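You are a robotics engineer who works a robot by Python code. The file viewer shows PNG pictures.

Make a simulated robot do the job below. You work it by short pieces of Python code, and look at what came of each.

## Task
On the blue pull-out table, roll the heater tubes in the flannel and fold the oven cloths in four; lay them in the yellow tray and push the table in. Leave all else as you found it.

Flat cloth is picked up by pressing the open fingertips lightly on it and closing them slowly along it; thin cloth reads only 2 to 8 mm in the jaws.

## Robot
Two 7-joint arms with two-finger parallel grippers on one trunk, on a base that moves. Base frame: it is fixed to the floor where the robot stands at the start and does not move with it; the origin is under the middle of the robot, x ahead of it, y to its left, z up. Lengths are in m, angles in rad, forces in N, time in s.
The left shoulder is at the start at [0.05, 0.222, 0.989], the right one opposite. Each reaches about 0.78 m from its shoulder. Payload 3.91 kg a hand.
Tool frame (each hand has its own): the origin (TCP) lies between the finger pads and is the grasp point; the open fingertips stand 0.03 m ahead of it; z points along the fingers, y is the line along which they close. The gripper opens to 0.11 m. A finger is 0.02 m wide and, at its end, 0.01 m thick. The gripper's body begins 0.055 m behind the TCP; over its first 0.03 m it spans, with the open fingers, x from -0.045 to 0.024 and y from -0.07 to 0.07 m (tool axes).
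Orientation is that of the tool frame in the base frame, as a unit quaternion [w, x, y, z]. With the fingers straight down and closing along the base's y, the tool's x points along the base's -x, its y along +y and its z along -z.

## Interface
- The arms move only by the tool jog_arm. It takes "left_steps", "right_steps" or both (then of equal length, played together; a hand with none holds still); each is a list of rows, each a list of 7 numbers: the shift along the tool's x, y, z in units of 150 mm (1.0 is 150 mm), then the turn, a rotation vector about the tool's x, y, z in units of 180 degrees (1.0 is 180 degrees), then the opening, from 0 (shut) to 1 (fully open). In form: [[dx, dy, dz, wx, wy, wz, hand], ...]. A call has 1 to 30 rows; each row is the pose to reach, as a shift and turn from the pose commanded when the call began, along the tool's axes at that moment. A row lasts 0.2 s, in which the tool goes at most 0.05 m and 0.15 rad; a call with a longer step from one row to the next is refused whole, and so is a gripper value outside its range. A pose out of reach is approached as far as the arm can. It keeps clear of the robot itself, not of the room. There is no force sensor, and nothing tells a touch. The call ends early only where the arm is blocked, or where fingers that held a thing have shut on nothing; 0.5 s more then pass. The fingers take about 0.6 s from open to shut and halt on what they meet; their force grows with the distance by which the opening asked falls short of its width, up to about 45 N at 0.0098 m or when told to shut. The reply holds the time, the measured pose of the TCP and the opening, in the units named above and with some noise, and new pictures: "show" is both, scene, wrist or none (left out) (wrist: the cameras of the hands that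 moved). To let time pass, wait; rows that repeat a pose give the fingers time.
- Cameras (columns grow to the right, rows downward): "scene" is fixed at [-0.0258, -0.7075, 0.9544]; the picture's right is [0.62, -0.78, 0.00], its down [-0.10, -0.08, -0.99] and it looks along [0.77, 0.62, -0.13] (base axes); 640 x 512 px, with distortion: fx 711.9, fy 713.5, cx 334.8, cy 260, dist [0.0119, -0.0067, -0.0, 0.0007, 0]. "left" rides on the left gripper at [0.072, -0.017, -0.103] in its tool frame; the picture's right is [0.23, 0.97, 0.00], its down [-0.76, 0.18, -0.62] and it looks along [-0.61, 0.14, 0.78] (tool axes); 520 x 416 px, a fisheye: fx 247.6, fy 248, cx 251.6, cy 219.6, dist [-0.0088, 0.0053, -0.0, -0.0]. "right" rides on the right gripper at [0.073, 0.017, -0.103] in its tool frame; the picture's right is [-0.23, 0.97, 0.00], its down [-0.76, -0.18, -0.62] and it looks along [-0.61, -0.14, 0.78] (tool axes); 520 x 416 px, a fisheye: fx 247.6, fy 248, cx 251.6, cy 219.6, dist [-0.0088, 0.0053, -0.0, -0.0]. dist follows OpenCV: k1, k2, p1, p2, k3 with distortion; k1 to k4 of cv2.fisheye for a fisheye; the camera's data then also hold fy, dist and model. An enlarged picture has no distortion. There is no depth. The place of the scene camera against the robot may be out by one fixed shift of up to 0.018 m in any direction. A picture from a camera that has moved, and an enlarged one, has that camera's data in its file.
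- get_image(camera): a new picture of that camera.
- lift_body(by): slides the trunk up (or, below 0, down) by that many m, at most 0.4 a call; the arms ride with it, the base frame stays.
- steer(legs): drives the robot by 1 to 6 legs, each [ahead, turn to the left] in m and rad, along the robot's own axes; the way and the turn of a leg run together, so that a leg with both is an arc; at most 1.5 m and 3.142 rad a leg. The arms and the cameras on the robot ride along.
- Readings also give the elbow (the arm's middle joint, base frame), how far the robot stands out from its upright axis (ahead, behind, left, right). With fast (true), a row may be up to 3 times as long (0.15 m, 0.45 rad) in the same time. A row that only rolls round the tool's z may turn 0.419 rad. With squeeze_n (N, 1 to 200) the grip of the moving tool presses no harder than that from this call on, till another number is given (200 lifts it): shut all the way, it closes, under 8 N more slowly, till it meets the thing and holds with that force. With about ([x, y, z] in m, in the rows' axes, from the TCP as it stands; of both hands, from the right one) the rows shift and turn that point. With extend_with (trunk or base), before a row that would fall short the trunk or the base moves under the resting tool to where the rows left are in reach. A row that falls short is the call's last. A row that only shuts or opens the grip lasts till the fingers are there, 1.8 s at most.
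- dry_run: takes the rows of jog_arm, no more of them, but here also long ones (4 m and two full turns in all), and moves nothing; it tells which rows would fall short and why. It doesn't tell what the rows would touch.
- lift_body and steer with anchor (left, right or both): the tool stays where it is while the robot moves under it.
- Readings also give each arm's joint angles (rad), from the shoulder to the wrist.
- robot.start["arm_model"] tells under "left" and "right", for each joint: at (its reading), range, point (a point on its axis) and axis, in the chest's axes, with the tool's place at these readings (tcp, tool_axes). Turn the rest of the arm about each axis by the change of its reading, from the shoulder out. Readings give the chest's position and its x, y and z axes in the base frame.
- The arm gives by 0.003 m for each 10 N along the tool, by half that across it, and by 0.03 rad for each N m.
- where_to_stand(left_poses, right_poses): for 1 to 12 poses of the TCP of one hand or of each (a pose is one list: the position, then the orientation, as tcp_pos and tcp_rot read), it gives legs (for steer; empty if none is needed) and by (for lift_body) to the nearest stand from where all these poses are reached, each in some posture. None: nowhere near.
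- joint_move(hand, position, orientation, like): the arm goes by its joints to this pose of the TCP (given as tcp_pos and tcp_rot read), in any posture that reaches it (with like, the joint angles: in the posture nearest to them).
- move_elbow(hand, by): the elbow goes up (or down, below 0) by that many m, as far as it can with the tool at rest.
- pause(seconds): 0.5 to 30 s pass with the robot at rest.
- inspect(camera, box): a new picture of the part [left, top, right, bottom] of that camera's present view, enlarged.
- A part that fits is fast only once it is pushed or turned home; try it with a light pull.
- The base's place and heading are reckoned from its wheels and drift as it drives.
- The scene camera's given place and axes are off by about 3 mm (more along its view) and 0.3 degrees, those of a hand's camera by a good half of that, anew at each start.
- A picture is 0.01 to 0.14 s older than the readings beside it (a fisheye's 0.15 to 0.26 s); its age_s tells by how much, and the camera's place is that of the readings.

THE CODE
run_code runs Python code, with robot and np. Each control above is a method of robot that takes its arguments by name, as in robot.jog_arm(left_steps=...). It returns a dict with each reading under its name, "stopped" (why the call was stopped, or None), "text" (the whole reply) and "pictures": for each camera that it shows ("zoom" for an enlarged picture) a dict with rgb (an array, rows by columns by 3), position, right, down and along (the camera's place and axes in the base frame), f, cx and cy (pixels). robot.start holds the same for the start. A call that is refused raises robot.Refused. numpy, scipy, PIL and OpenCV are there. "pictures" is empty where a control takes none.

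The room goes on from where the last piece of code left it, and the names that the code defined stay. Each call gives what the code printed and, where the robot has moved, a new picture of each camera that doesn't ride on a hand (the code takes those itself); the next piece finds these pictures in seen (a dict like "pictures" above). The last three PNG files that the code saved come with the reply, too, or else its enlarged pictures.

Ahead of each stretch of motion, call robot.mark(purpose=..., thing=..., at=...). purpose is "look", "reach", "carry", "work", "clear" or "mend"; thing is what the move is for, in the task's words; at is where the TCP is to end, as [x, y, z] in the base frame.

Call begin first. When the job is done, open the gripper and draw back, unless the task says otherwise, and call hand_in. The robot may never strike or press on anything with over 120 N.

Request:
begin()

```text
The code runs in /workdir/runs/start0.
clock: 0.0
left_tcp_pos: [0.462, -0.0587, 0.936]
left_tcp_rot: [0.0, 0.0, 1.0, 0.0]
left_gripper_width: 0.11
left_joint angles: [1.904, -0.023, -1.592, 1.122, -1.257, 1.689, -1.981]
left_elbow: [0.331, 0.195, 1.086]
right_tcp_pos: [0.3318, -0.4497, 0.9267]
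right_tcp_rot: [0.0, 0.0, 1.0, 0.0]
right_gripper_width: 0.11
right_joint angles: [0.206, 1.927, -0.054, 1.854, 1.951, -1.623, 0.246]
right_elbow: [0.049, -0.502, 1.094]
trunk travel left (down, up): [-0.231, 0.251]
robot x, y, heading: [0.0009, 0.0027, 0.005]
stands out: [0.51, 0.29, 0.29, 0.57]
chest position: [-0.0, -0.0, 0.9893]
chest axes: [[1.0, 0.0, 0.0], [0.0, 1.0, 0.0], [0.0, 0.0, 1.0]]
at 0 s; pictures: scene
```

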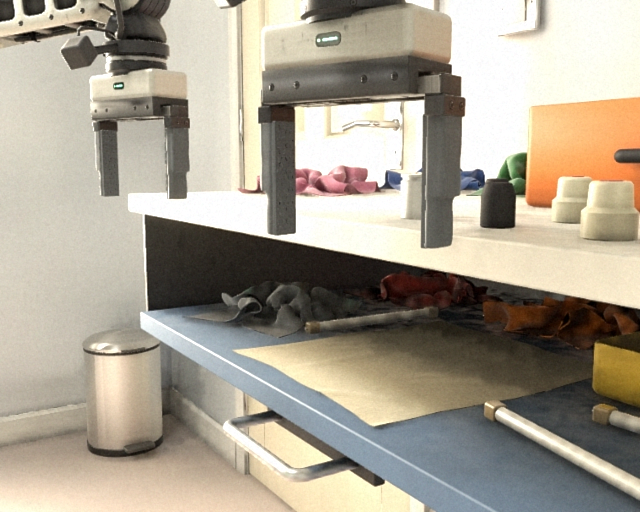

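```python
from PIL import Image
import cv2, json
print(robot.start.keys())
for k,v in robot.start.items():
    if k not in('pictures',): print(k, v)
P={}
for c in ['left','right','scene']:
    r=robot.get_image(camera=c)
    p=r['pictures'][c]; P[c]=p
    print(c,{k:v for k,v in p.items() if k!='rgb'})
    Image.fromarray(p['rgb']).resize((p['rgb'].shape[1]*2,p['rgb'].shape[0]*2),Image.LANCZOS).save(c+'.png')
```

```text
dict_keys(['stopped', 'text', 'clock', 'left_tcp_pos', 'left_tcp_rot', 'left_gripper_width', 'left_joint angles', 'left_elbow', 'right_tcp_pos', 'right_tcp_rot', 'right_gripper_width', 'right_joint angles', 'right_elbow', 'trunk travel left (down, up)', 'robot x, y, heading', 'stands out', 'chest position', 'chest axes', 'pictures', 'arm_model'])
stopped None
text clock: 0.0
left_tcp_pos: [0.462, -0.0587, 0.936]
left_tcp_rot: [0.0, 0.0, 1.0, 0.0]
left_gripper_width: 0.11
left_joint angles: [1.904, -0.023, -1.592, 1.122, -1.257, 1.689, -1.981]
left_elbow: [0.331, 0.195, 1.086]
right_tcp_pos: [0.3318, -0.4497, 0.9267]
right_tcp_rot: [0.0, 0.0, 1.0, 0.0]
right_gripper_width: 0.11
right_joint angles: [0.206, 1.927, -0.054, 1.854, 1.951, -1.623, 0.246]
right_elbow: [0.049, -0.502, 1.094]
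trunk travel left (down, up): [-0.231, 0.251]
robot x, y, heading: [0.0009, 0.0027, 0.005]
stands out: [0.51, 0.29, 0.29, 0.57]
chest position: [-0.0, -0.0, 0.9893]
chest axes: [[1.0, 0.0, 0.0], [0.0, 1.0, 0.0], [0.0, 0.0, 1.0]]
clock 0.0
left_tcp_pos [0.462, -0.0587, 0.936]
left_tcp_rot [0.0, 0.0, 1.0, 0.0]
left_gripper_width 0.11
left_joint angles [1.904, -0.023, -1.592, 1.122, -1.257, 1.689, -1.981]
left_elbow [0.331, 0.195, 1.086]
right_tcp_pos [0.3318, -0.4497, 0.9267]
right_tcp_rot [0.0, 0.0, 1.0, 0.0]
right_gripper_width 0.11
right_joint angles [0.206, 1.927, -0.054, 1.854, 1.951, -1.623, 0.246]
right_elbow [0.049, -0.502, 1.094]
trunk travel left (down, up) [-0.231, 0.251]
robot x, y, heading [0.0009, 0.0027, 0.005]
stands out [0.51, 0.29, 0.29, 0.57]
chest position [-0.0, -0.0, 0.9893]
chest axes [[1.0, 0.0, 0.0], [0.0, 1.0, 0.0], [0.0, 0.0, 1.0]]
arm_model {'left': {'at': [1.90381, -0.02321, -1.59104, 1.1226, -1.25751, 1.68861, -1.98008], 'range': [[-1.15192, 2.96706], [-0.40143, 2.56563], [-2.56563, 2.56563], [0.03491, 2.51327], [-2.86234, 2.86234], [-2.00713, 2.00713], [-3.00197, 3.00197]], 'point': [[0.05, 0.1578, 0.0], [0.05, 0.2222, 0.0], [0.1344, 0.2202, 0.0292], [0.3309, 0.1953, 0.0967], [0.3845, 0.1196, 0.1137], [0.4619, -0.0588, 0.1367], [0.462, -0.0588, 0.0817]], 'axis': [[0.0, -1.0, 0.0], [-0.327, 0.0, 0.945], [-0.9448, 0.0233, -0.3269], [0.3273, 0.0203, -0.9447], [-0.3956, 0.9109, -0.1175], [0.9172, 0.3983, 0.0001], [-0.0001, -0.0001, 1.0]], 'slides': [False, False, False, False, False, False, False], 'tcp': [0.462, -0.0587, -0.0533], 'tool_axes': [[-1.0, -0.0003, -0.0001], [-0.0003, 1.0, 0.0001], [0.0001, 0.0001, -1.0]]}, 'right': {'at': [0.2056, 1.92684, -0.05411, 1.85302, 1.9511, -1.62333, 0.24592], 'range': [[-1.15192, 2.96706], [-0.40143, 2.56563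], [-2.56563, 2.56563], [0.03491, 2.51327], [-2.86234, 2.86234], [-2.00713, 2.00713], [-3.00197, 3.00197]], 'point': [[0.05, -0.1578, 0.0], [0.05, -0.2222, 0.0], [0.0436, -0.3059, 0.0305], [0.0486, -0.5015, 0.1046], [0.142, -0.4973, 0.117], [0.3317, -0.4497, 0.1273], [0.3317, -0.4497, 0.0723]], 'axis': [[0.0, -1.0, 0.0], [-0.9789, 0.0, -0.2041], [-0.0712, -0.9373, 0.3413], [-0.1381, 0.3481, 0.9272], [0.9686, 0.2429, 0.0531], [0.2433, -0.97, 0.0001], [0.0006, 0.0001, -1.0]], 'slides': [False, False, False, False, False, False, False], 'tcp': [0.3318, -0.4497, -0.0627], 'tool_axes': [[-1.0, 0.0001, -0.0006], [0.0001, 1.0, 0.0001], [0.0006, 0.0001, -1.0]]}}
left {'position': array([ 0.3892, -0.0766,  1.0395]), 'right': array([-0.2283,  0.9736, -0.0012]), 'down': array([0.7607, 0.1792, 0.624 ]), 'along': array([ 0.6077,  0.1415, -0.7815]), 'f': 247.6, 'cx': 251.6, 'cy': 219.6, 'fy': 248.0, 'dist': array([-0.0088,  0.0053, -0.    , -0.    ]), 'model': 'fisheye', 'age_s': 0.184}
right {'position': array([ 0.2585, -0.4323,  1.0302]), 'right': array([ 2.264e-01,  9.740e-01, -8.000e-04]), 'down': array([ 0.7606, -0.1763,  0.6247]), 'along': array([ 0.6083, -0.1421, -0.7808]), 'f': 247.6, 'cx': 251.6, 'cy': 219.6, 'fy': 248.0, 'dist': array([-0.0088,  0.0053, -0.    , -0.    ]), 'model': 'fisheye', 'age_s': 0.25}
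scene {'position': array([-0.0258, -0.7075,  0.9544]), 'right': array([ 0.6242, -0.7812,  0.    ]), 'down': array([-0.1046, -0.0836, -0.991 ]), 'along': array([ 0.7742,  0.6186, -0.1339]), 'f': 711.9, 'cx': 334.8, 'cy': 260.0, 'fy': 713.5, 'dist': array([ 0.0119, -0.0067, -0.    ,  0.0007,  0.    ]), 'model': 'radial', 'age_s': 0.023}
at 0 s; pictures: left.png, right.png, scene.png
```

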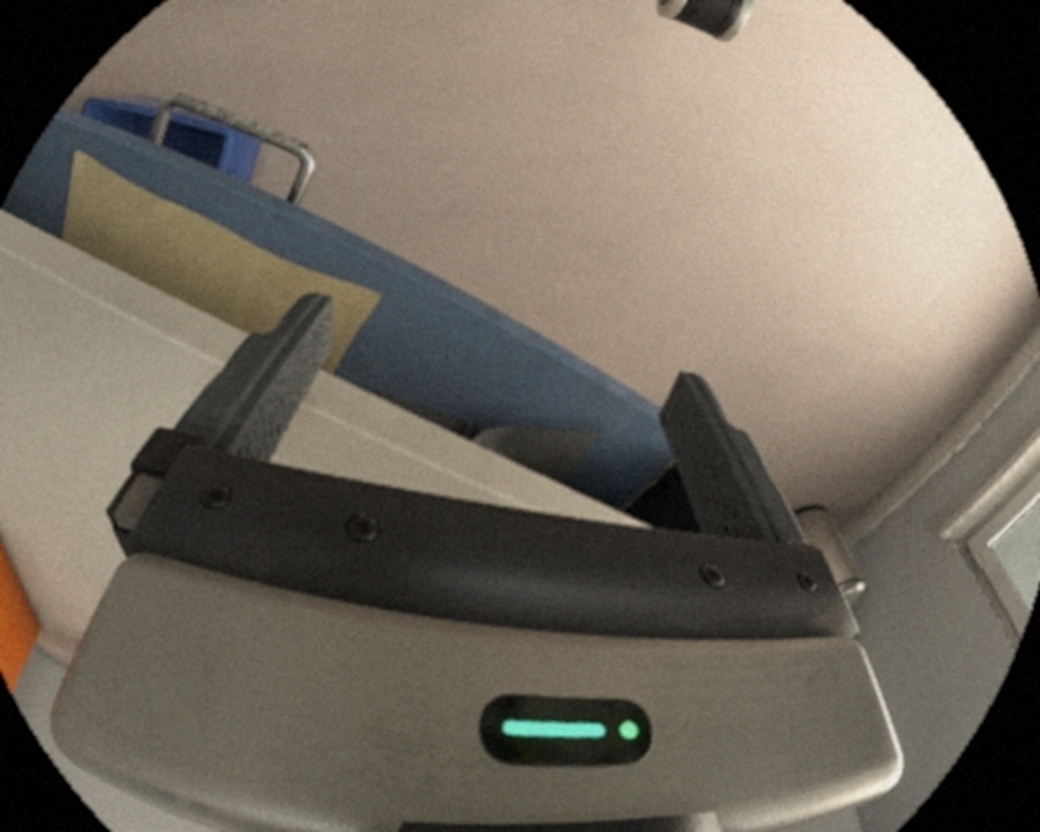

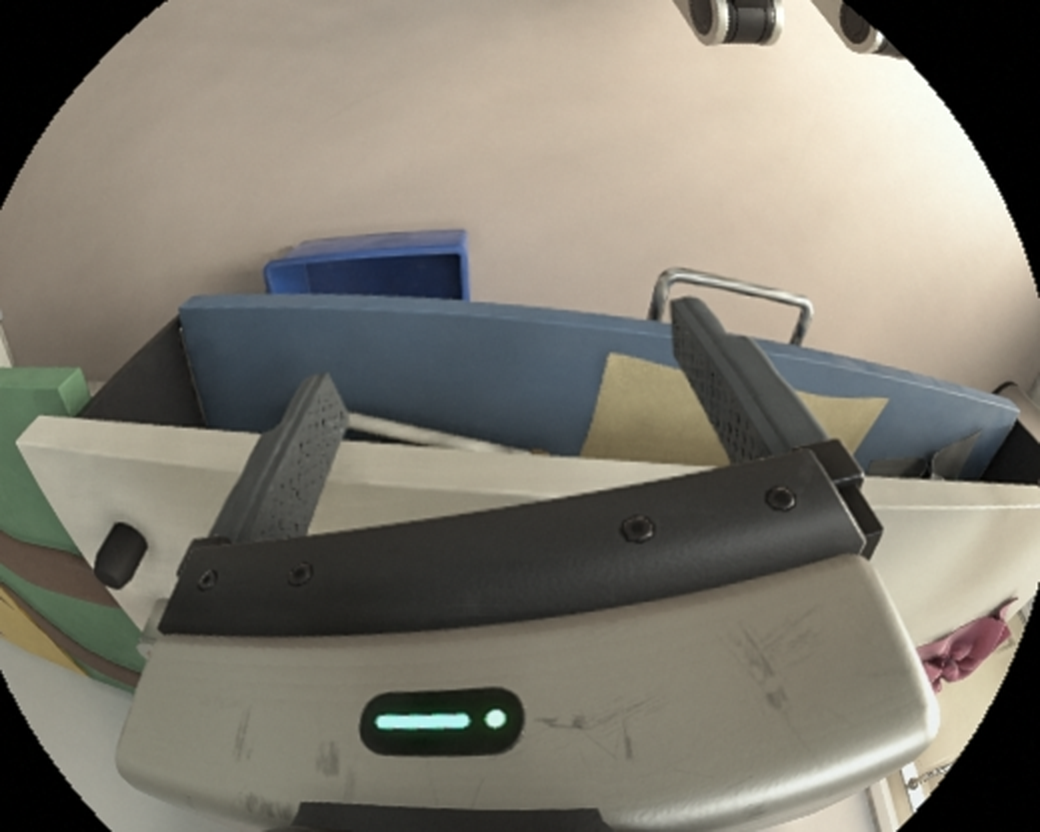

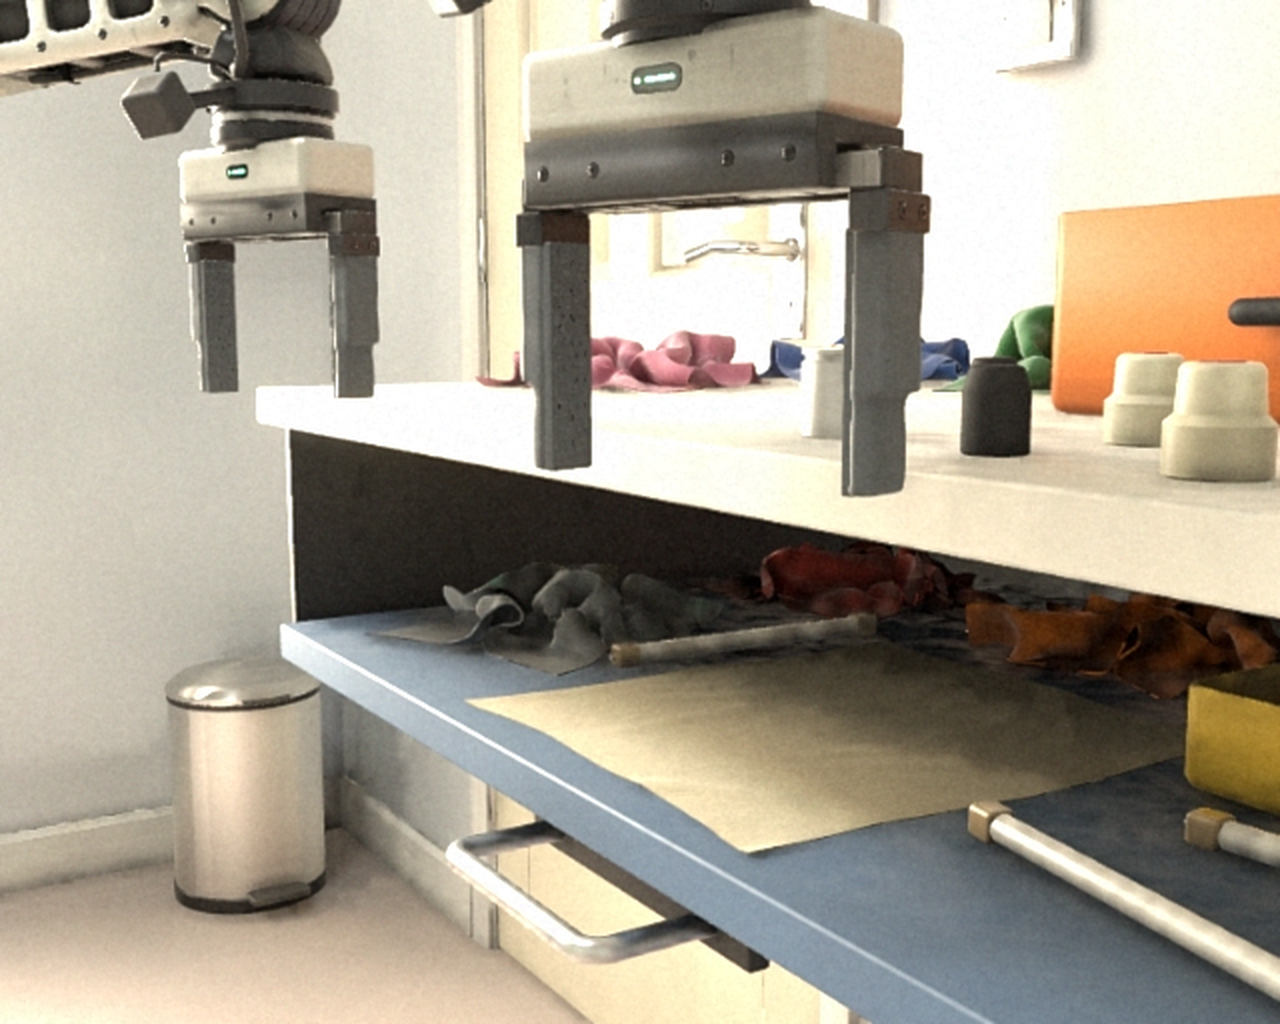

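```python
from scipy.spatial.transform import Rotation as Rot
def ray(p,u,v):
    f=p['f']; fy=p.get('fy',f)
    if p.get('model')=='fisheye':
        K=np.array([[f,0,p['cx']],[0,fy,p['cy']],[0,0,1]])
        x=(u-p['cx'])/f; y=(v-p['cy'])/fy
        td=np.hypot(x,y); th=td; k=p['dist']
        for _ in range(20):
            th=td/(1+k[0]*th**2+k[1]*th**4+k[2]*th**6+k[3]*th**8)
        s=np.sin(th)/max(td,1e-9)
        d=np.array([x*s,y*s,np.cos(th)])
    elif p.get('model')=='radial':
        K=np.array([[f,0,p['cx']],[0,fy,p['cy']],[0,0,1]])
        xy=cv2.undistortPoints(np.array([[[u,v]]],float),K,np.array(p['dist']))[0,0]
        d=np.array([xy[0],xy[1],1.])
    else:
        d=np.array([(u-p['cx'])/f,(v-p['cy'])/fy,1.])
    w=d[0]*np.array(p['right'])+d[1]*np.array(p['down'])+d[2]*np.array(p['along'])
    return np.array(p['position']),w/np.linalg.norm(w)
def proj(p,X):
    X=np.atleast_2d(np.array(X,float))-np.array(p['position'])
    c=np.stack([X@np.array(p['right']),X@np.array(p['down']),X@np.array(p['along'])],1)
    f=p['f']; fy=p.get('fy',f)
    if p.get('model')=='fisheye':
        r=np.hypot(c[:,0],c[:,1]); th=np.arctan2(r,c[:,2]); k=p['dist']
        td=th*(1+k[0]*th**2+k[1]*th**4+k[2]*th**6+k[3]*th**8)
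        x=c[:,0]/np.maximum(r,1e-9)*td; y=c[:,1]/np.maximum(r,1e-9)*td
    else:
        x=c[:,0]/c[:,2]; y=c[:,1]/c[:,2]
        if p.get('model')=='radial':
            k=p['dist']; r2=x*x+y*y; s=1+k[0]*r2+k[1]*r2**2+k[4]*r2**3
            x,y=x*s+2*k[2]*x*y+k[3]*(r2+2*x*x), y*s+k[2]*(r2+2*y*y)+2*k[3]*x*y
    return np.stack([x*f+p['cx'],y*fy+p['cy']],1)
def onz(p,u,v,z):
    o,d=ray(p,u,v); return o+d*(z-o[2])/d[2]
def tri(*obs):
    A=np.zeros((3,3)); b=np.zeros(3); R=[]
    for p,u,v in obs:
        o,d=ray(p,u,v); M=np.eye(3)-np.outer(d,d); A+=M; b+=M@o; R.append((o,M))
    X=np.linalg.solve(A,b)
    return X.round(4),[round(float(np.linalg.norm(M@(X-o))),4) for o,M in R]
np.set_printoptions(precision=4,suppress=True,linewidth=160)
S,L,R=P['scene'],P['left'],P['right']
h=lambda p,u,v:(p,(u-0.5)/2,(v-0.5)/2)
print('flannel near right',tri(h(S,750,853),h(L,77,151),h(R,609,353)))
print('flannel near left',tri(h(S,468,701),h(L,381,294),h(R,888,399)))
print('table left corner',tri(h(S,282,626),h(R,1017,410)))
print('handle l',tri(h(S,452,850),h(L,311,155),h(R,808,303)))
print('handle r',tri(h(S,592,952),h(L,176,99),h(R,669,274)))
for i,b in enumerate([[170,255,400,365],[370,250,640,390],[380,330,640,512]]):
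    z=robot.inspect(camera='scene',box=b)['pictures']['zoom']
    im=z['rgb'].astype(float)/255
    Image.fromarray((255*im**0.6).astype(np.uint8)).save(f'z{i}.png'); print(im.shape)
```

```text
flannel near right (array([ 0.4307, -0.3907,  0.7389]), [0.0068, 0.0048, 0.0083])
flannel near left (array([ 0.5208, -0.1308,  0.7392]), [0.0078, 0.0028, 0.0092])
table left corner (array([0.5597, 0.0881, 0.7506]), [0.0091, 0.0091])
handle l (array([ 0.4405, -0.2051,  0.6922]), [0.0091, 0.004, 0.0102])
handle r (array([ 0.401 , -0.3299,  0.6887]), [0.0073, 0.005, 0.0091])
(512, 640, 3)
(512, 640, 3)
(512, 640, 3)
at 0 s; pictures: z0.png, z1.png, z2.png
```

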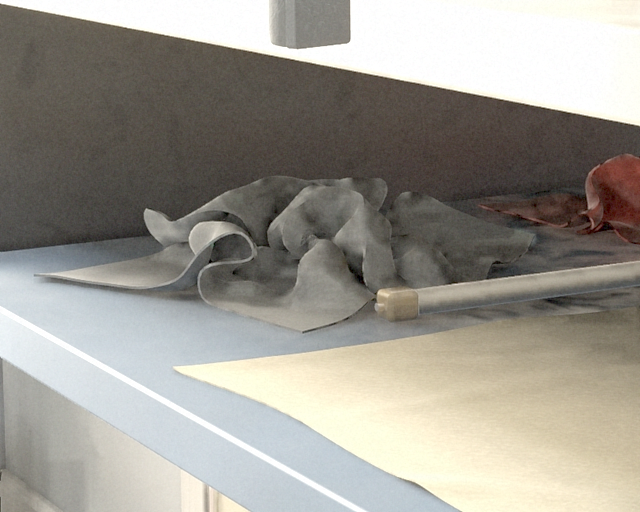

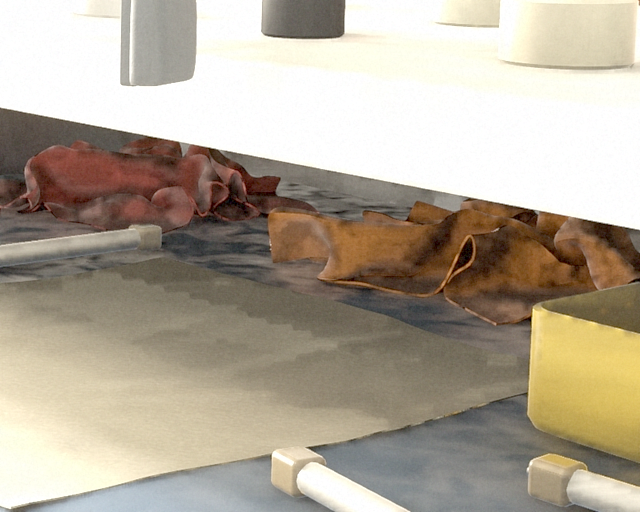

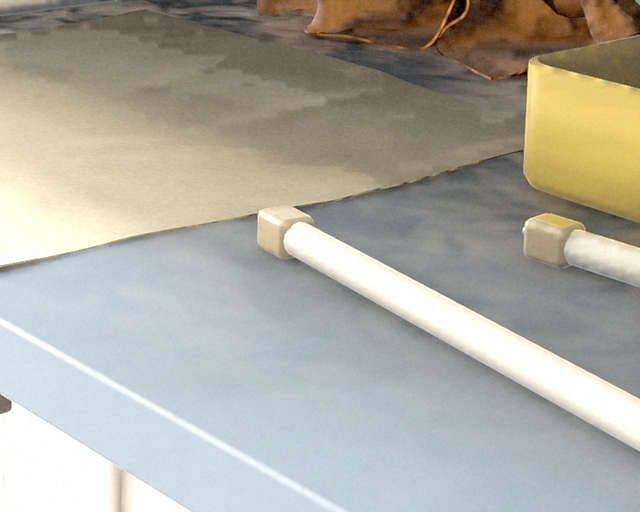

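```python
def tips(tcp,Rm=None,w=0.11):
    Rm=np.diag([-1,1,-1.]) if Rm is None else Rm
    out=[]
    for sy in(-1,1):
        for yy in (w/2,w/2+0.01):
            for xx in(-0.01,0.01):
                out.append(np.array(tcp)+Rm@np.array([xx,sy*yy,0.03]))
    return np.array(out)
ims=[]
for name,box in (('left',[80,150,200,220]),('right',[250,190,470,270])):
    z=robot.inspect(camera='scene',box=box)['pictures']['zoom']
    print({k:v for k,v in z.items() if k!='rgb'})
    im=z['rgb'].copy()
    im=cv2.resize(im,None,fx=2,fy=2,interpolation=cv2.INTER_CUBIC)
    T=tips(robot.start[name+'_tcp_pos'])
    for X,q in zip(T,proj(z,T)):
        cv2.circle(im,(int(q[0]*2+.5),int(q[1]*2+.5)),3,(255,0,0),-1); print(X,q*2+.5)
    Image.fromarray(im).save(f'cal_{name}.png'); globals()['Z'+name]=z
```

```text
{'position': array([-0.0258, -0.7075,  0.9544]), 'right': array([ 0.6242, -0.7812,  0.    ]), 'down': array([-0.1046, -0.0836, -0.991 ]), 'along': array([ 0.7742,  0.6186, -0.1339]), 'f': 3799.4, 'cx': 1359.0, 'cy': 655.0, 'age_s': 0.023}
[ 0.472  -0.1137  0.906 ] [1185.6347  772.5486]
[ 0.452  -0.1137  0.906 ] [1026.168   782.7232]
[ 0.472  -0.1237  0.906 ] [1251.8743  776.5655]
[ 0.452  -0.1237  0.906 ] [1092.4608  786.9098]
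[ 0.472  -0.0037  0.906 ] [522.3819 732.3271]
[ 0.452  -0.0037  0.906 ] [363.6312 740.8816]
[0.472  0.0063 0.906 ] [467.4565 728.9963]
[0.452  0.0063 0.906 ] [308.8667 737.4231]
{'position': array([-0.0258, -0.7075,  0.9544]), 'right': array([ 0.6242, -0.7812,  0.    ]), 'down': array([-0.1046, -0.0836, -0.991 ]), 'along': array([ 0.7742,  0.6186, -0.1339]), 'f': 2072.2, 'cx': 246.7, 'cy': 343.0, 'age_s': 0.023}
[ 0.3418 -0.5047  0.8967] [1198.5172  704.1149]
[ 0.3218 -0.5047  0.8967] [1097.0272  726.3447]
[ 0.3418 -0.5147  0.8967] [1287.7686  712.7976]
[ 0.3218 -0.5147  0.8967] [1188.1826  735.714 ]
[ 0.3418 -0.3947  0.8967] [366.7628 623.1991]
[ 0.3218 -0.3947  0.8967] [252.5736 639.5489]
[ 0.3418 -0.3847  0.8967] [302.5571 616.9529]
[ 0.3218 -0.3847  0.8967] [187.764  632.8876]
at 0 s; pictures: cal_left.png, cal_right.png
```

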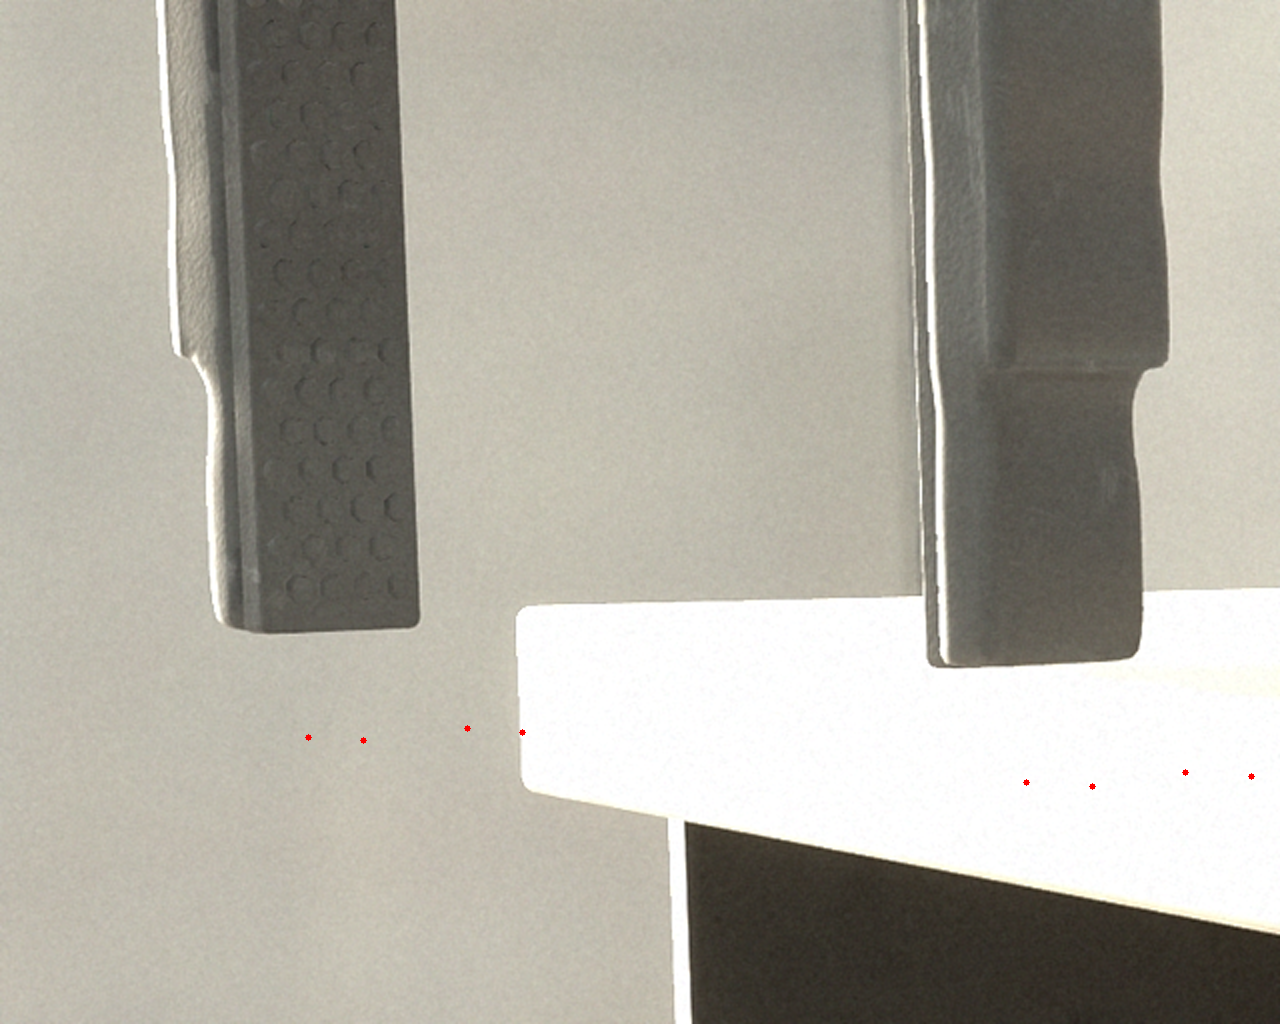

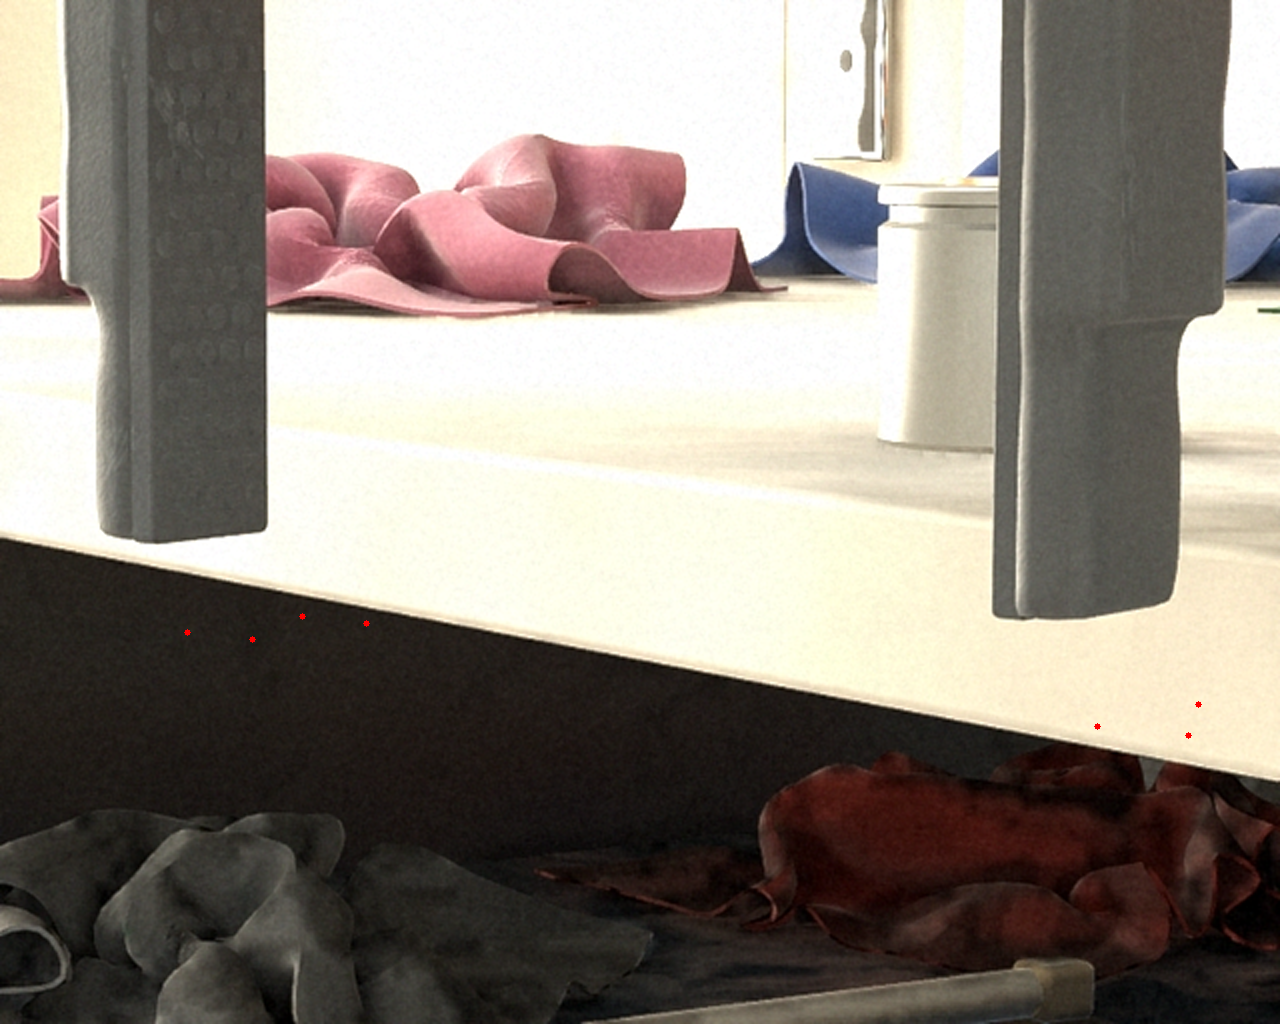

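```python
from scipy.optimize import least_squares
def corr(p,x):
    q=dict(p); Rr=Rot.from_rotvec(x[3:6]).as_matrix()
    q['position']=np.array(p['position'])+x[:3]
    for k in('right','down','along'): q[k]=Rr@np.array(p[k])
    return q
obs=[(Zleft,[0.452,-0.0037,.906],254,633),(Zleft,[0.472,-0.0037,.906],420,627),(Zleft,[0.452,-0.1137,.906],927,667),
     (Zright,[0.3218,-0.3947,.8967],148,544),(Zright,[0.3418,-0.3947,.8967],268,531),(Zright,[0.3218,-0.5047,.8967],993,617)]
pairs=[[h(S,750,853),h(L,77,151),h(R,609,353)],[h(S,468,701),h(L,381,294),h(R,888,399)],[h(S,452,850),h(L,311,155),h(R,808,303)],[h(S,592,952),h(L,176,99),h(R,669,274)]]
def res(x):
    r=[]
    for p,X,u,v in obs:
        o,d=ray(corr(p,x),(u-.5)/2,(v-.5)/2); e=np.array(X)-o; r+=list((e-d*(d@e))/0.0008)
    for pr in pairs:
        ob=[(corr(pr[0][0],x),)+pr[0][1:]]+pr[1:]
        A=np.zeros((3,3)); b=np.zeros(3); RR=[]
        for p,u,v in ob:
            o,d=ray(p,u,v); M=np.eye(3)-np.outer(d,d); A+=M; b+=M@o; RR.append((o,M))
        X=np.linalg.solve(A,b)
        for o,M in RR: r+=list(M@(X-o)/0.003)
    return np.r_[r,x[:3]/0.012,x[3:]/0.005]
sol=least_squares(res,np.zeros(6)); SC=sol.x; print(SC, sol.fun.round(1))
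def sc(p): return corr(p,SC)
S=sc(P['scene'])
print('flannel near right',tri(h(S,750,853),h(L,77,151),h(R,609,353)))
print('flannel near left',tri(h(S,468,701),h(L,381,294),h(R,888,399)))
print('table left corner',tri(h(S,282,626),h(R,1017,410)))
print('handle l',tri(h(S,452,850),h(L,311,155),h(R,808,303)))
print('handle r',tri(h(S,592,952),h(L,176,99),h(R,669,274)))
```

```text
[ 0.005  -0.0099 -0.0094 -0.0011  0.0028 -0.0006] [ 0.7 -0.5  0.   0.1 -0.1  0.2 -1.2  1.   0.2  0.8 -0.8 -0.   0.5 -0.6  0.1 -0.6  1.1  0.2 -0.1 -0.3 -0.5 -0.1 -0.3  0.3  0.1  0.6  0.2 -0.2 -0.  -0.6  0.1
 -0.4  0.1  0.   0.4  0.5 -0.  -0.4 -0.8 -0.1 -0.5  0.2  0.1  0.9  0.6 -0.6  0.  -0.9  0.3 -0.8  0.6  0.3  0.8  0.3  0.4 -0.8 -0.8 -0.2  0.6 -0.1]
flannel near right (array([ 0.4343, -0.3961,  0.7302]), [0.0017, 0.0015, 0.0019])
flannel near left (array([ 0.5271, -0.1313,  0.7295]), [0.0019, 0.0013, 0.0019])
table left corner (array([0.5815, 0.112 , 0.7331]), [0.0023, 0.0023])
handle l (array([ 0.4446, -0.2073,  0.6827]), [0.0026, 0.0016, 0.0033])
handle r (array([ 0.4041, -0.3342,  0.6795]), [0.0032, 0.0031, 0.0027])
at 0 s; pictures: none, as the robot has not moved
```

```python
ZT=0.73
print('table front edge (right cam)',[onz(*h(R,u,v),ZT) for u,v in [(181,308),(400,309),(640,333),(850,370),(1017,412)]])
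print('table front edge (scene)',[onz(*h(S,u,v),ZT) for u,v in [(282,626),(500,751),(750,897),(965,1022)]])
print('table right side',[onz(*h(R,u,v),ZT) for u,v in [(181,308),(190,370),(206,427)]])
print('table left side',[onz(*h(S,u,v),ZT) for u,v in [(282,626),(440,607)]])
print('flannel',[onz(*h(S,u,v),ZT) for u,v in [(750,853),(468,701),(872,641),(1185,757)]])
print('tray corner',onz(*h(S,1187,785),ZT),onz(*h(S,1279,812),ZT))
print('counter corner', tri(h(S,258,388),h(R,1039,505)))
def ortho(p,z,org,ex,ey,ar,br,res=0.001):
    # image up = ex, image left = ey
    a=np.arange(ar[1],ar[0],-res); b=np.arange(br[1],br[0],-res)
    A,B=np.meshgrid(a,b,indexing='ij')
    X=np.array(org)[None,None,:]+A[...,None]*np.array(ex)+B[...,None]*np.array(ey); X[...,2]=z
    uv=proj(p,X.reshape(-1,3)).reshape(A.shape+(2,)).astype(np.float32)
    fr=((X-np.array(p['position']))@np.array(p['along']))<0
    if p.get('model')!='fisheye': uv[fr]=-10
    return cv2.remap(p['rgb'],uv[...,0],uv[...,1],cv2.INTER_CUBIC)
def grid(im,ar,br,res,step=0.1,col=(0,255,255)):
    im=im.copy(); ov=im.copy()
    for a in np.arange(np.ceil(ar[0]/step-1e-6)*step,ar[1],step):
        y=int(round((ar[1]-a)/res)); cv2.line(ov,(0,y),(im.shape[1],y),col,1)
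    for b in np.arange(np.ceil(br[0]/step-1e-6)*step,br[1],step):
        x=int(round((br[1]-b)/res)); cv2.line(ov,(x,0),(x,im.shape[0]),col,1)
    im=cv2.addWeighted(im,0.7,ov,0.3,0)
    for a in np.arange(np.ceil(ar[0]/step-1e-6)*step,ar[1],step):
        y=int(round((ar[1]-a)/res)); cv2.putText(im,f'{a:.2f}',(2,y-2),0,0.4,col,1)
    for b in np.arange(np.ceil(br[0]/step-1e-6)*step,br[1],step):
        x=int(round((br[1]-b)/res)); cv2.putText(im,f'{b:.2f}',(x+2,12),0,0.4,col,1)
    return im
def gam(im,g=0.7): return (255*(im/255.)**g).astype(np.uint8)
ar,br=(0.1,1.3),(-1.0,0.3)
for n,p in(('S',S),('R',R)):
    Image.fromarray(grid(gam(ortho(p,ZT,[0,0,0],[1,0,0],[0,1,0],ar,br,0.0013)),ar,br,0.0013)).save(f'o{n}.png')
```

```text
table front edge (right cam) [array([ 0.3151, -0.6937,  0.73  ]), array([ 0.369 , -0.5288,  0.73  ]), array([ 0.4222, -0.3745,  0.73  ]), array([ 0.4852, -0.1897,  0.73  ]), array([0.5892, 0.1172, 0.73  ])]
table front edge (scene) [array([0.5907, 0.1285, 0.73  ]), array([ 0.4739, -0.2114,  0.73  ]), array([ 0.4011, -0.4191,  0.73  ]), array([ 0.3634, -0.5278,  0.73  ])]
table right side [array([ 0.3151, -0.6937,  0.73  ]), array([ 0.3654, -0.7168,  0.73  ]), array([ 0.4202, -0.7358,  0.73  ])]
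table left side [array([0.5907, 0.1285, 0.73  ]), array([0.7085, 0.0911, 0.73  ])]
flannel [array([ 0.4381, -0.3928,  0.73  ]), array([ 0.531 , -0.1275,  0.73  ]), array([ 0.8117, -0.2295,  0.73  ]), array([ 0.6806, -0.4871,  0.73  ])]
tray corner [ 0.6373 -0.5029  0.73  ] [ 0.6252 -0.5475  0.73  ]
counter corner (array([ 0.4514, -0.109 ,  0.9136]), [0.0337, 0.0337])
at 0 s; pictures: oS.png, oR.png
```

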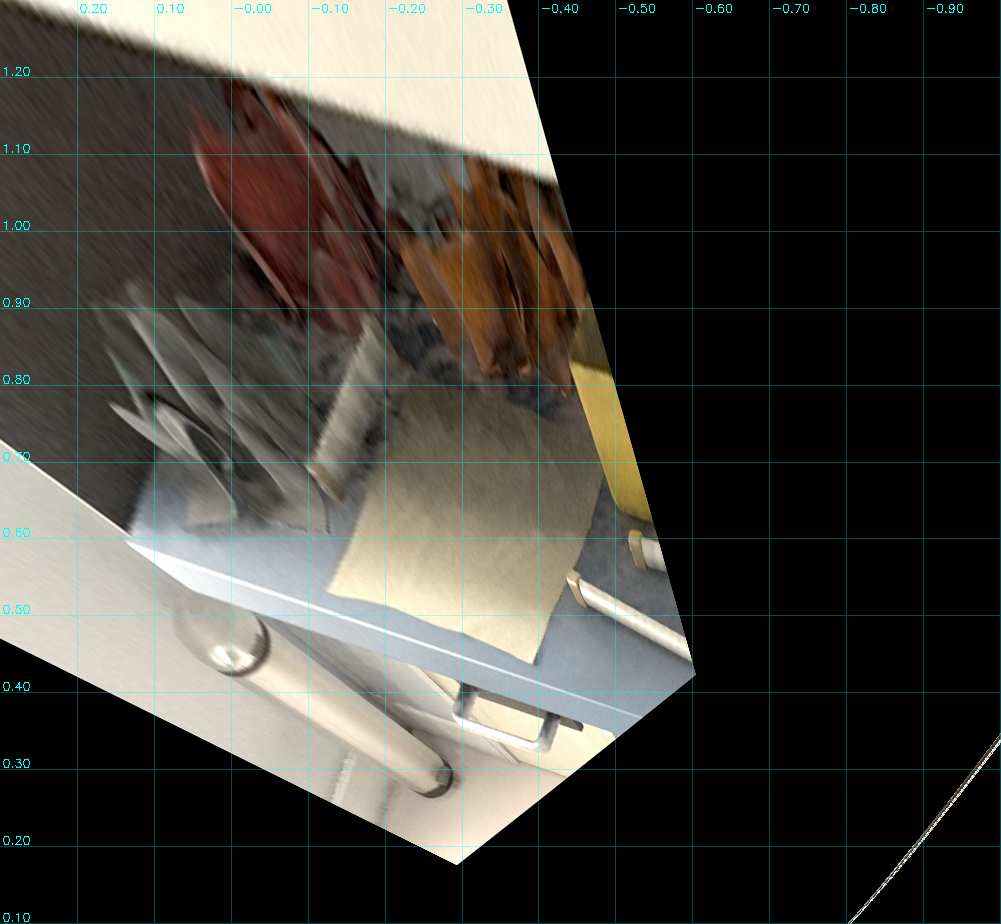

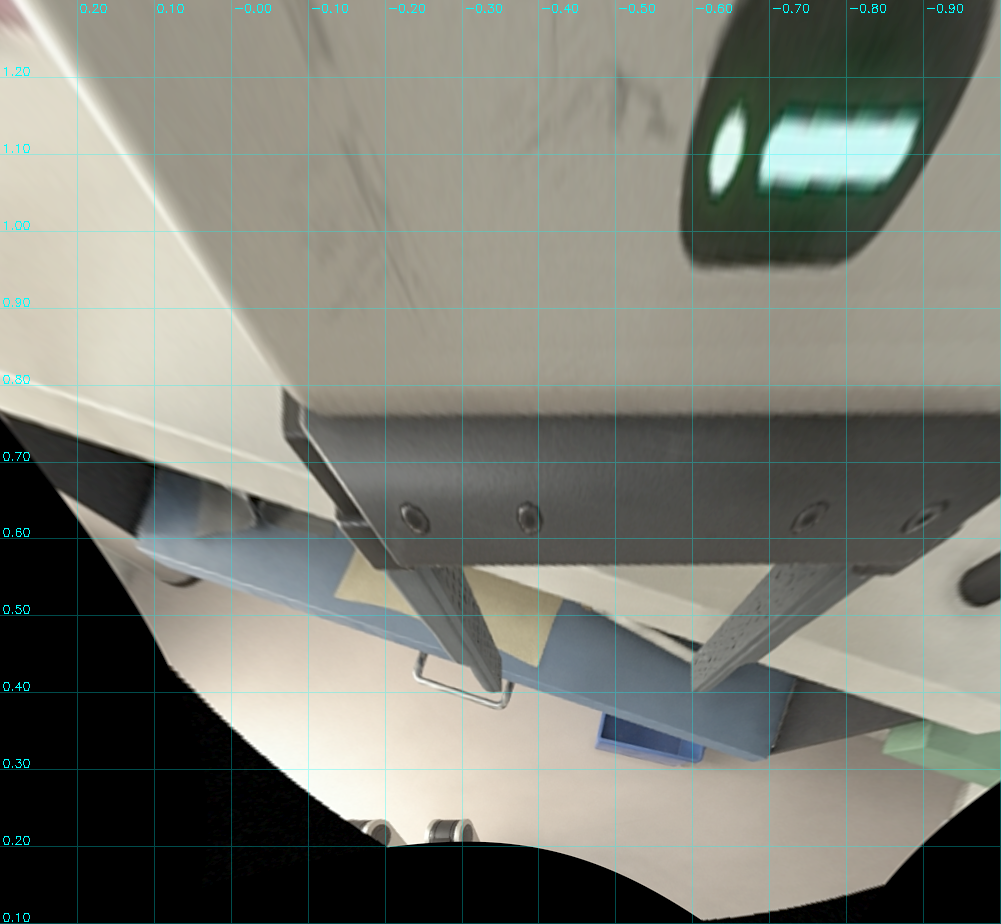

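```python
TH=np.radians(-18.7); C0=np.array([0.452,-0.288,0]); NA=np.array([np.cos(TH),np.sin(TH),0]); NB=np.array([-np.sin(TH),np.cos(TH),0]); UP=np.array([0,0,1.])
def toT(X):
    d=np.array(X)-C0; return np.array([d@NA,d@NB,d[2]])
def frT(a,b,z): return C0+a*NA+b*NB+z*UP
for rr in [(735,20),(865,25)]:
    print(tri(h(L,705,10),h(R,*rr)))
# handle bar: intersect planes of both cameras
def plane(p,pts):
    o=np.array(p['position']); D=np.array([ray(*h(p,*q))[1] for q in pts]); n=np.linalg.svd(D)[2][-1]; return o,n
def line_az(*pl,b=0):
    A=[];B=[]
    for o,n in pl:
        A.append([n@NA,n[2]]); B.append(n@(o-C0-b*NB))
    return np.linalg.lstsq(np.array(A),np.array(B),rcond=None)[0]
print('bar',line_az(plane(S,[(465,868),(565,940)]),plane(R,[(685,275),(795,299)]),plane(L,[(195,103),(295,145)])))
print('counter lower edge',line_az(plane(S,[(260,423),(700,505),(1279,615)]),plane(R,[(40,416),(560,457),(1000,483)]),plane(L,[(0,208),(330,372),(640,522)])))
print('table top edge',line_az(plane(S,[(282,626),(965,1022)]),plane(R,[(181,308),(640,333),(1017,412)])))
for n,b in (('right',[290,110,430,200]),('right',[310,0,480,60]),('left',[50,30,180,120])):
    z=robot.inspect(camera=n,box=b)['pictures']['zoom']
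for i in range(3):
    r=robot.get_image(camera='scene'); print(r.keys()) if i==0 else None
```

```text
(array([ 0.0417,  0.2529, -0.2231]), [0.084, 0.084])
(array([0.1559, 0.1499, 0.3211]), [0.0004, 0.0004])
bar [-0.0346  0.6832]
counter lower edge [-0.0092  0.8763]
table top edge [0.0023 0.7246]
dict_keys(['stopped', 'text', 'taken', 'pictures'])
at 0 s; pictures: 010_zoom.png, 011_zoom.png, 012_zoom.png
```

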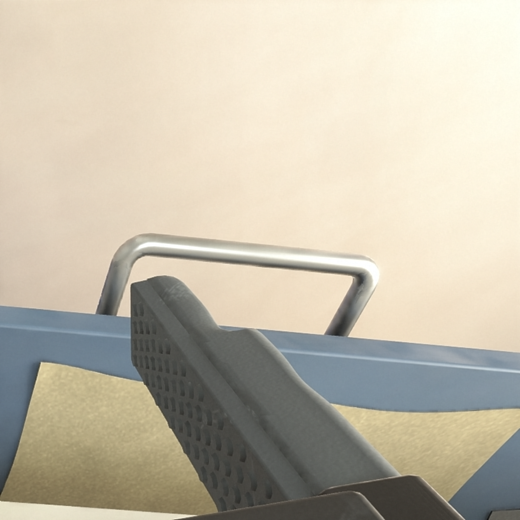

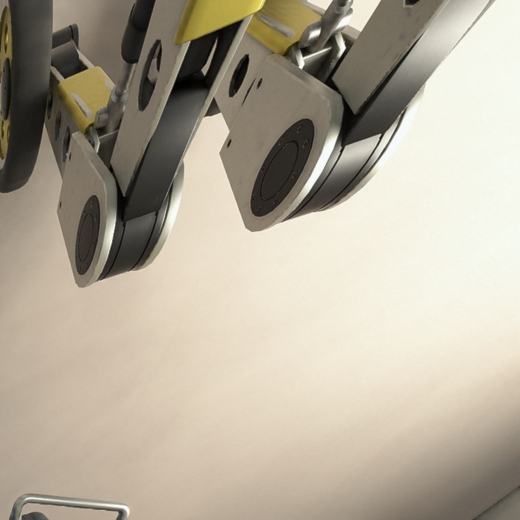

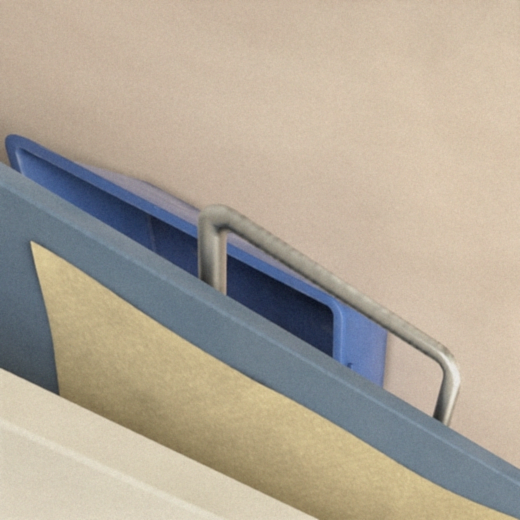

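```python
from scipy.spatial.transform import Slerp
from scipy.interpolate import CubicSpline, PchipInterpolator
def q2R(q): return Rot.from_quat([q[1],q[2],q[3],q[0]]).as_matrix()
def R2q(M):
    q=Rot.from_matrix(M).as_quat(); return [float(q[3]),float(q[0]),float(q[1]),float(q[2])]
CMD={}; LAST={}
def sync(r,hands=('left','right'),grip=False):
    for s in hands:
        g=CMD[s][2] if (s in CMD and not grip) else min(1,r[s+'_gripper_width']/0.11)
        CMD[s]=[np.array(r[s+'_tcp_pos'],float),q2R(r[s+'_tcp_rot']),g]
def upd(r):
    for k,v in r.items():
        if k not in('pictures','text'): LAST[k]=v
sync(robot.start); upd(robot.start)
def TM(): return np.stack([NA,NB,UP],1)
def ori(yaw=0,pitch=0,roll=0):
    """table-frame orientation: yaw about vertical (deg, ccw), then fingers leaned toward +a by pitch and toward +b by roll"""
    M=np.diag([-1,1,-1.])
    M=Rot.from_euler('z',yaw,degrees=True).as_matrix()@M
    M=Rot.from_rotvec(np.radians([roll,-pitch,0])).as_matrix()@M
    return TM()@M
def report(r=None):
    r=LAST if r is None else r
    for s in('left','right'):
        p=np.array(r[s+'_tcp_pos']); M=q2R(r[s+'_tcp_rot'])
        print(s,'T',toT(p),'err',(TM().T@(p-CMD[s][0])).round(4),'rot err',round(float(Rot.from_matrix(M@CMD[s][1].T).magnitude()),3),'w',r[s+'_gripper_width'],'q',r[s+'_joint angles'],'elb',toT(r[s+'_elbow']).round(3))
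    x=r['robot x, y, heading']; print('base',toT([x[0],x[1],0]),round(np.degrees(x[2]-TH),2),'chest',r['chest position'],'clock',r['clock'],'stopped',r.get('stopped'))
robot.mark(purpose='reach',thing='handle of the blue pull-out table',at=[float(v) for v in frT(-0.045,0,0.692)])
r=robot.steer(legs=[[-0.14,0],[-0.06,float(TH)]])
print(r['text']); upd(r); sync(r); report()
p=r['pictures']['scene']; print({k:v for k,v in p.items() if k!='rgb'})
```

```text
clock: 2.6
left_tcp_pos: [0.2234, -0.1949, 0.9362]
left_tcp_rot: [0.0, 0.163, 0.987, 0.0]
left_gripper_width: 0.11
left_joint angles: [1.904, -0.023, -1.59, 1.124, -1.258, 1.689, -1.981]
left_elbow: [0.181, 0.088, 1.086]
right_tcp_pos: [-0.0255, -0.5229, 0.9261]
right_tcp_rot: [0.0, 0.163, 0.987, 0.0]
right_gripper_width: 0.11
right_joint angles: [0.204, 1.925, -0.054, 1.854, 1.951, -1.623, 0.248]
right_elbow: [-0.31, -0.481, 1.094]
trunk travel left (down, up): [-0.231, 0.251]
robot x, y, heading: [-0.1966, 0.0081, -0.328]
stands out: [0.51, 0.29, 0.29, 0.57]
chest position: [-0.1951, 0.0092, 0.9893]
chest axes: [[0.9469, -0.3216, 0.0001], [0.3216, 0.9469, 0.0001], [-0.0001, -0.0001, 1.0]]
left T [-0.2464  0.0149  0.9362] err [0. 0. 0.] rot err 0.0 w 0.11 q [1.904, -0.023, -1.59, 1.124, -1.258, 1.689, -1.981] elb [-0.377  0.269  1.086]
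right T [-0.377  -0.3756  0.9261] err [0. 0. 0.] rot err 0.0 w 0.11 q [0.204, 1.925, -0.054, 1.854, 1.951, -1.623, 0.248] elb [-0.66  -0.427  1.094]
base [-0.7093  0.0725  0.    ] -0.09 chest [-0.1951, 0.0092, 0.9893] clock 2.6 stopped None
{'position': array([-0.0258, -0.7075,  0.9544]), 'right': array([ 0.6242, -0.7812,  0.    ]), 'down': array([-0.1046, -0.0836, -0.991 ]), 'along': array([ 0.7742,  0.6186, -0.1339]), 'f': 711.9, 'cx': 334.8, 'cy': 260.0, 'fy': 713.5, 'dist': array([ 0.0119, -0.0067, -0.    ,  0.0007,  0.    ]), 'model': 'radial', 'age_s': 0.028}
at 3 s; pictures: scene
```

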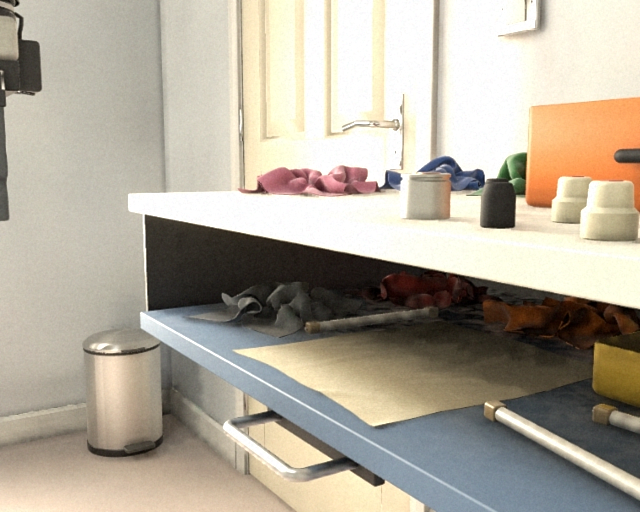

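```python
AM=robot.start['arm_model']
def fk_chest(s,q,full=False):
    m=AM[s]; Rm=np.eye(3); t=np.zeros(3); pts=[];axs=[]
    for i in range(7):
        p=Rm@np.array(m['point'][i])+t; a=Rm@np.array(m['axis'][i]); a/=np.linalg.norm(a)
        pts.append(p); axs.append(a)
        Q=Rot.from_rotvec(a*(q[i]-m['at'][i])).as_matrix()
        Rm=Q@Rm; t=Q@(t-p)+p
    P_=Rm@np.array(m['tcp'])+t; M=Rm@np.array(m['tool_axes']).T
    return (P_,M,np.array(pts),np.array(axs)) if full else (P_,M)
def chest(): return np.array(LAST['chest position']),np.array(LAST['chest axes']).T
def ik(s,p,M,q0,ch=None,it=60):
    c,Rc=chest() if ch is None else ch
    p=Rc.T@(np.array(p)-c); M=Rc.T@M; q=np.array(q0,float); rg=np.array(AM[s]['range'])
    for _ in range(it):
        P_,Mm,pts,axs=fk_chest(s,q,True)
        e=np.r_[p-P_,0.3*Rot.from_matrix(M@Mm.T).as_rotvec()]
        if np.linalg.norm(e)<2e-4: break
        J=np.vstack([np.cross(axs,P_-pts).T,0.3*axs.T])
        free=np.ones(7)
        for _k in range(3):
            Jf=J*free; dq=Jf.T@np.linalg.solve(Jf@Jf.T+1e-4*np.eye(6),e)
            bad=((q+dq<rg[:,0]+.03)&(dq<0))|((q+dq>rg[:,1]-.03)&(dq>0))
            if not (bad&(free>0)).any(): break
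            free[bad]=0
        q=np.clip(q+dq*min(1,0.3/max(1e-9,np.abs(dq).max())),rg[:,0]+.02,rg[:,1]-.02)
    return q,float(np.linalg.norm(e))
c,Rc=chest(); p,M=fk_chest('left',LAST['left_joint angles']); print(c+Rc@p, LAST['left_tcp_pos'])
def pic(cam,save=None,k=2):
    p=robot.get_image(camera=cam)['pictures'][cam]
    if cam=='scene': p=sc(p)
    if save: Image.fromarray(cv2.resize(p['rgb'],None,fx=k,fy=k,interpolation=cv2.INTER_CUBIC)).save(save)
    return p
def zoom(cam,box):
    p=robot.inspect(camera=cam,box=[int(v) for v in box])['pictures']['zoom']
    return sc(p) if cam=='scene' else p
def draw(p,lines,k=2,col=(255,0,0)):
    im=cv2.resize(p['rgb'],None,fx=k,fy=k,interpolation=cv2.INTER_CUBIC)
    for A,B in lines:
        X=np.linspace(A,B,20); uv=proj(p,X)*k+(k-1)/2
        for q in uv:
            if np.all(np.abs(q)<1e4): cv2.circle(im,(int(round(q[0])),int(round(q[1]))),1,col,-1)
    return im
lines=[(frT(0,-.428,.73),frT(0,.428,.73)),(frT(-.036,-.055,.683),frT(-.036,.07,.683)),(frT(0,-.428,.73),frT(.2,-.428,.73)),(frT(0,.428,.73),frT(.2,.428,.73))]
L1=pic('left');R1=pic('right')
Image.fromarray(draw(L1,lines)).save('a.png');Image.fromarray(draw(R1,lines)).save('b.png')
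for yaw in(90,-90):
    q=np.array(LAST['left_joint angles']); p0,M0,_=CMD['left']; M1=ori(yaw,45); p1=frT(-.045,.01,.692)
    sl=Slerp([0,1],Rot.from_matrix([M0,M1]))
    for t in np.linspace(0,1,10): q,e=ik('left',p0+(p1-p0)*t,sl(t).as_matrix(),q)
    print(yaw,q,e)
    for a in np.arange(-.045,-.45,-.05):
        q,e=ik('left',frT(a,.01,.692),M1,q); print('   ',round(a,3),q.round(2),round(e,4))
```

```text
[ 0.2232 -0.195   0.9363] [0.2234, -0.1949, 0.9362]
90 [ 1.341  -0.325  -1.9944  0.4252 -2.1169  0.7663 -0.3647] 0.00014135407436589149
    -0.045 [ 1.34 -0.32 -1.99  0.43 -2.12  0.77 -0.36] 0.0001
    -0.095 [ 1.46 -0.16 -2.07  0.94 -2.27  0.92  0.01] 0.0001
    -0.145 [ 1.52 -0.1  -2.09  1.23 -2.35  1.04  0.21] 0.0001
    -0.195 [ 1.54 -0.07 -2.1   1.45 -2.4   1.17  0.36] 0.0001
    -0.245 [ 1.55 -0.07 -2.11  1.63 -2.44  1.3   0.49] 0.0001
    -0.295 [ 1.55 -0.09 -2.11  1.77 -2.46  1.43  0.6 ] 0.0
    -0.345 [ 1.52 -0.14 -2.11  1.89 -2.46  1.56  0.71] 0.0
    -0.395 [ 1.48 -0.21 -2.11  1.99 -2.45  1.7   0.81] 0.0
    -0.445 [ 1.42 -0.3  -2.12  2.05 -2.43  1.84  0.92] 0.0
-90 [ 1.4515 -0.2569 -2.2382  0.7768 -2.2711  0.7984 -2.9609] 0.04669829534671587
    -0.045 [ 1.45 -0.26 -2.24  0.78 -2.27  0.8  -2.96] 0.0467
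    -0.095 [ 1.65 -0.32 -2.52  0.94 -1.89  0.7  -2.96] 0.0
    -0.145 [ 1.76 -0.31 -2.52  1.23 -2.04  0.77 -2.69] 0.0001
    -0.195 [ 1.83 -0.33 -2.5   1.45 -2.12  0.86 -2.49] 0.0002
    -0.245 [ 1.88 -0.35 -2.46  1.63 -2.17  0.97 -2.33] 0.0001
    -0.295 [ 1.88 -0.36 -2.4   1.77 -2.2   1.11 -2.23] 0.0001
    -0.345 [ 1.82 -0.36 -2.31  1.89 -2.24  1.29 -2.17] 0.0001
    -0.395 [ 1.71 -0.36 -2.23  1.99 -2.27  1.51 -2.13] 0.0001
    -0.445 [ 1.52 -0.36 -2.16  2.05 -2.34  1.75 -2.13] 0.0002
at 3 s; pictures: a.png, b.png
```

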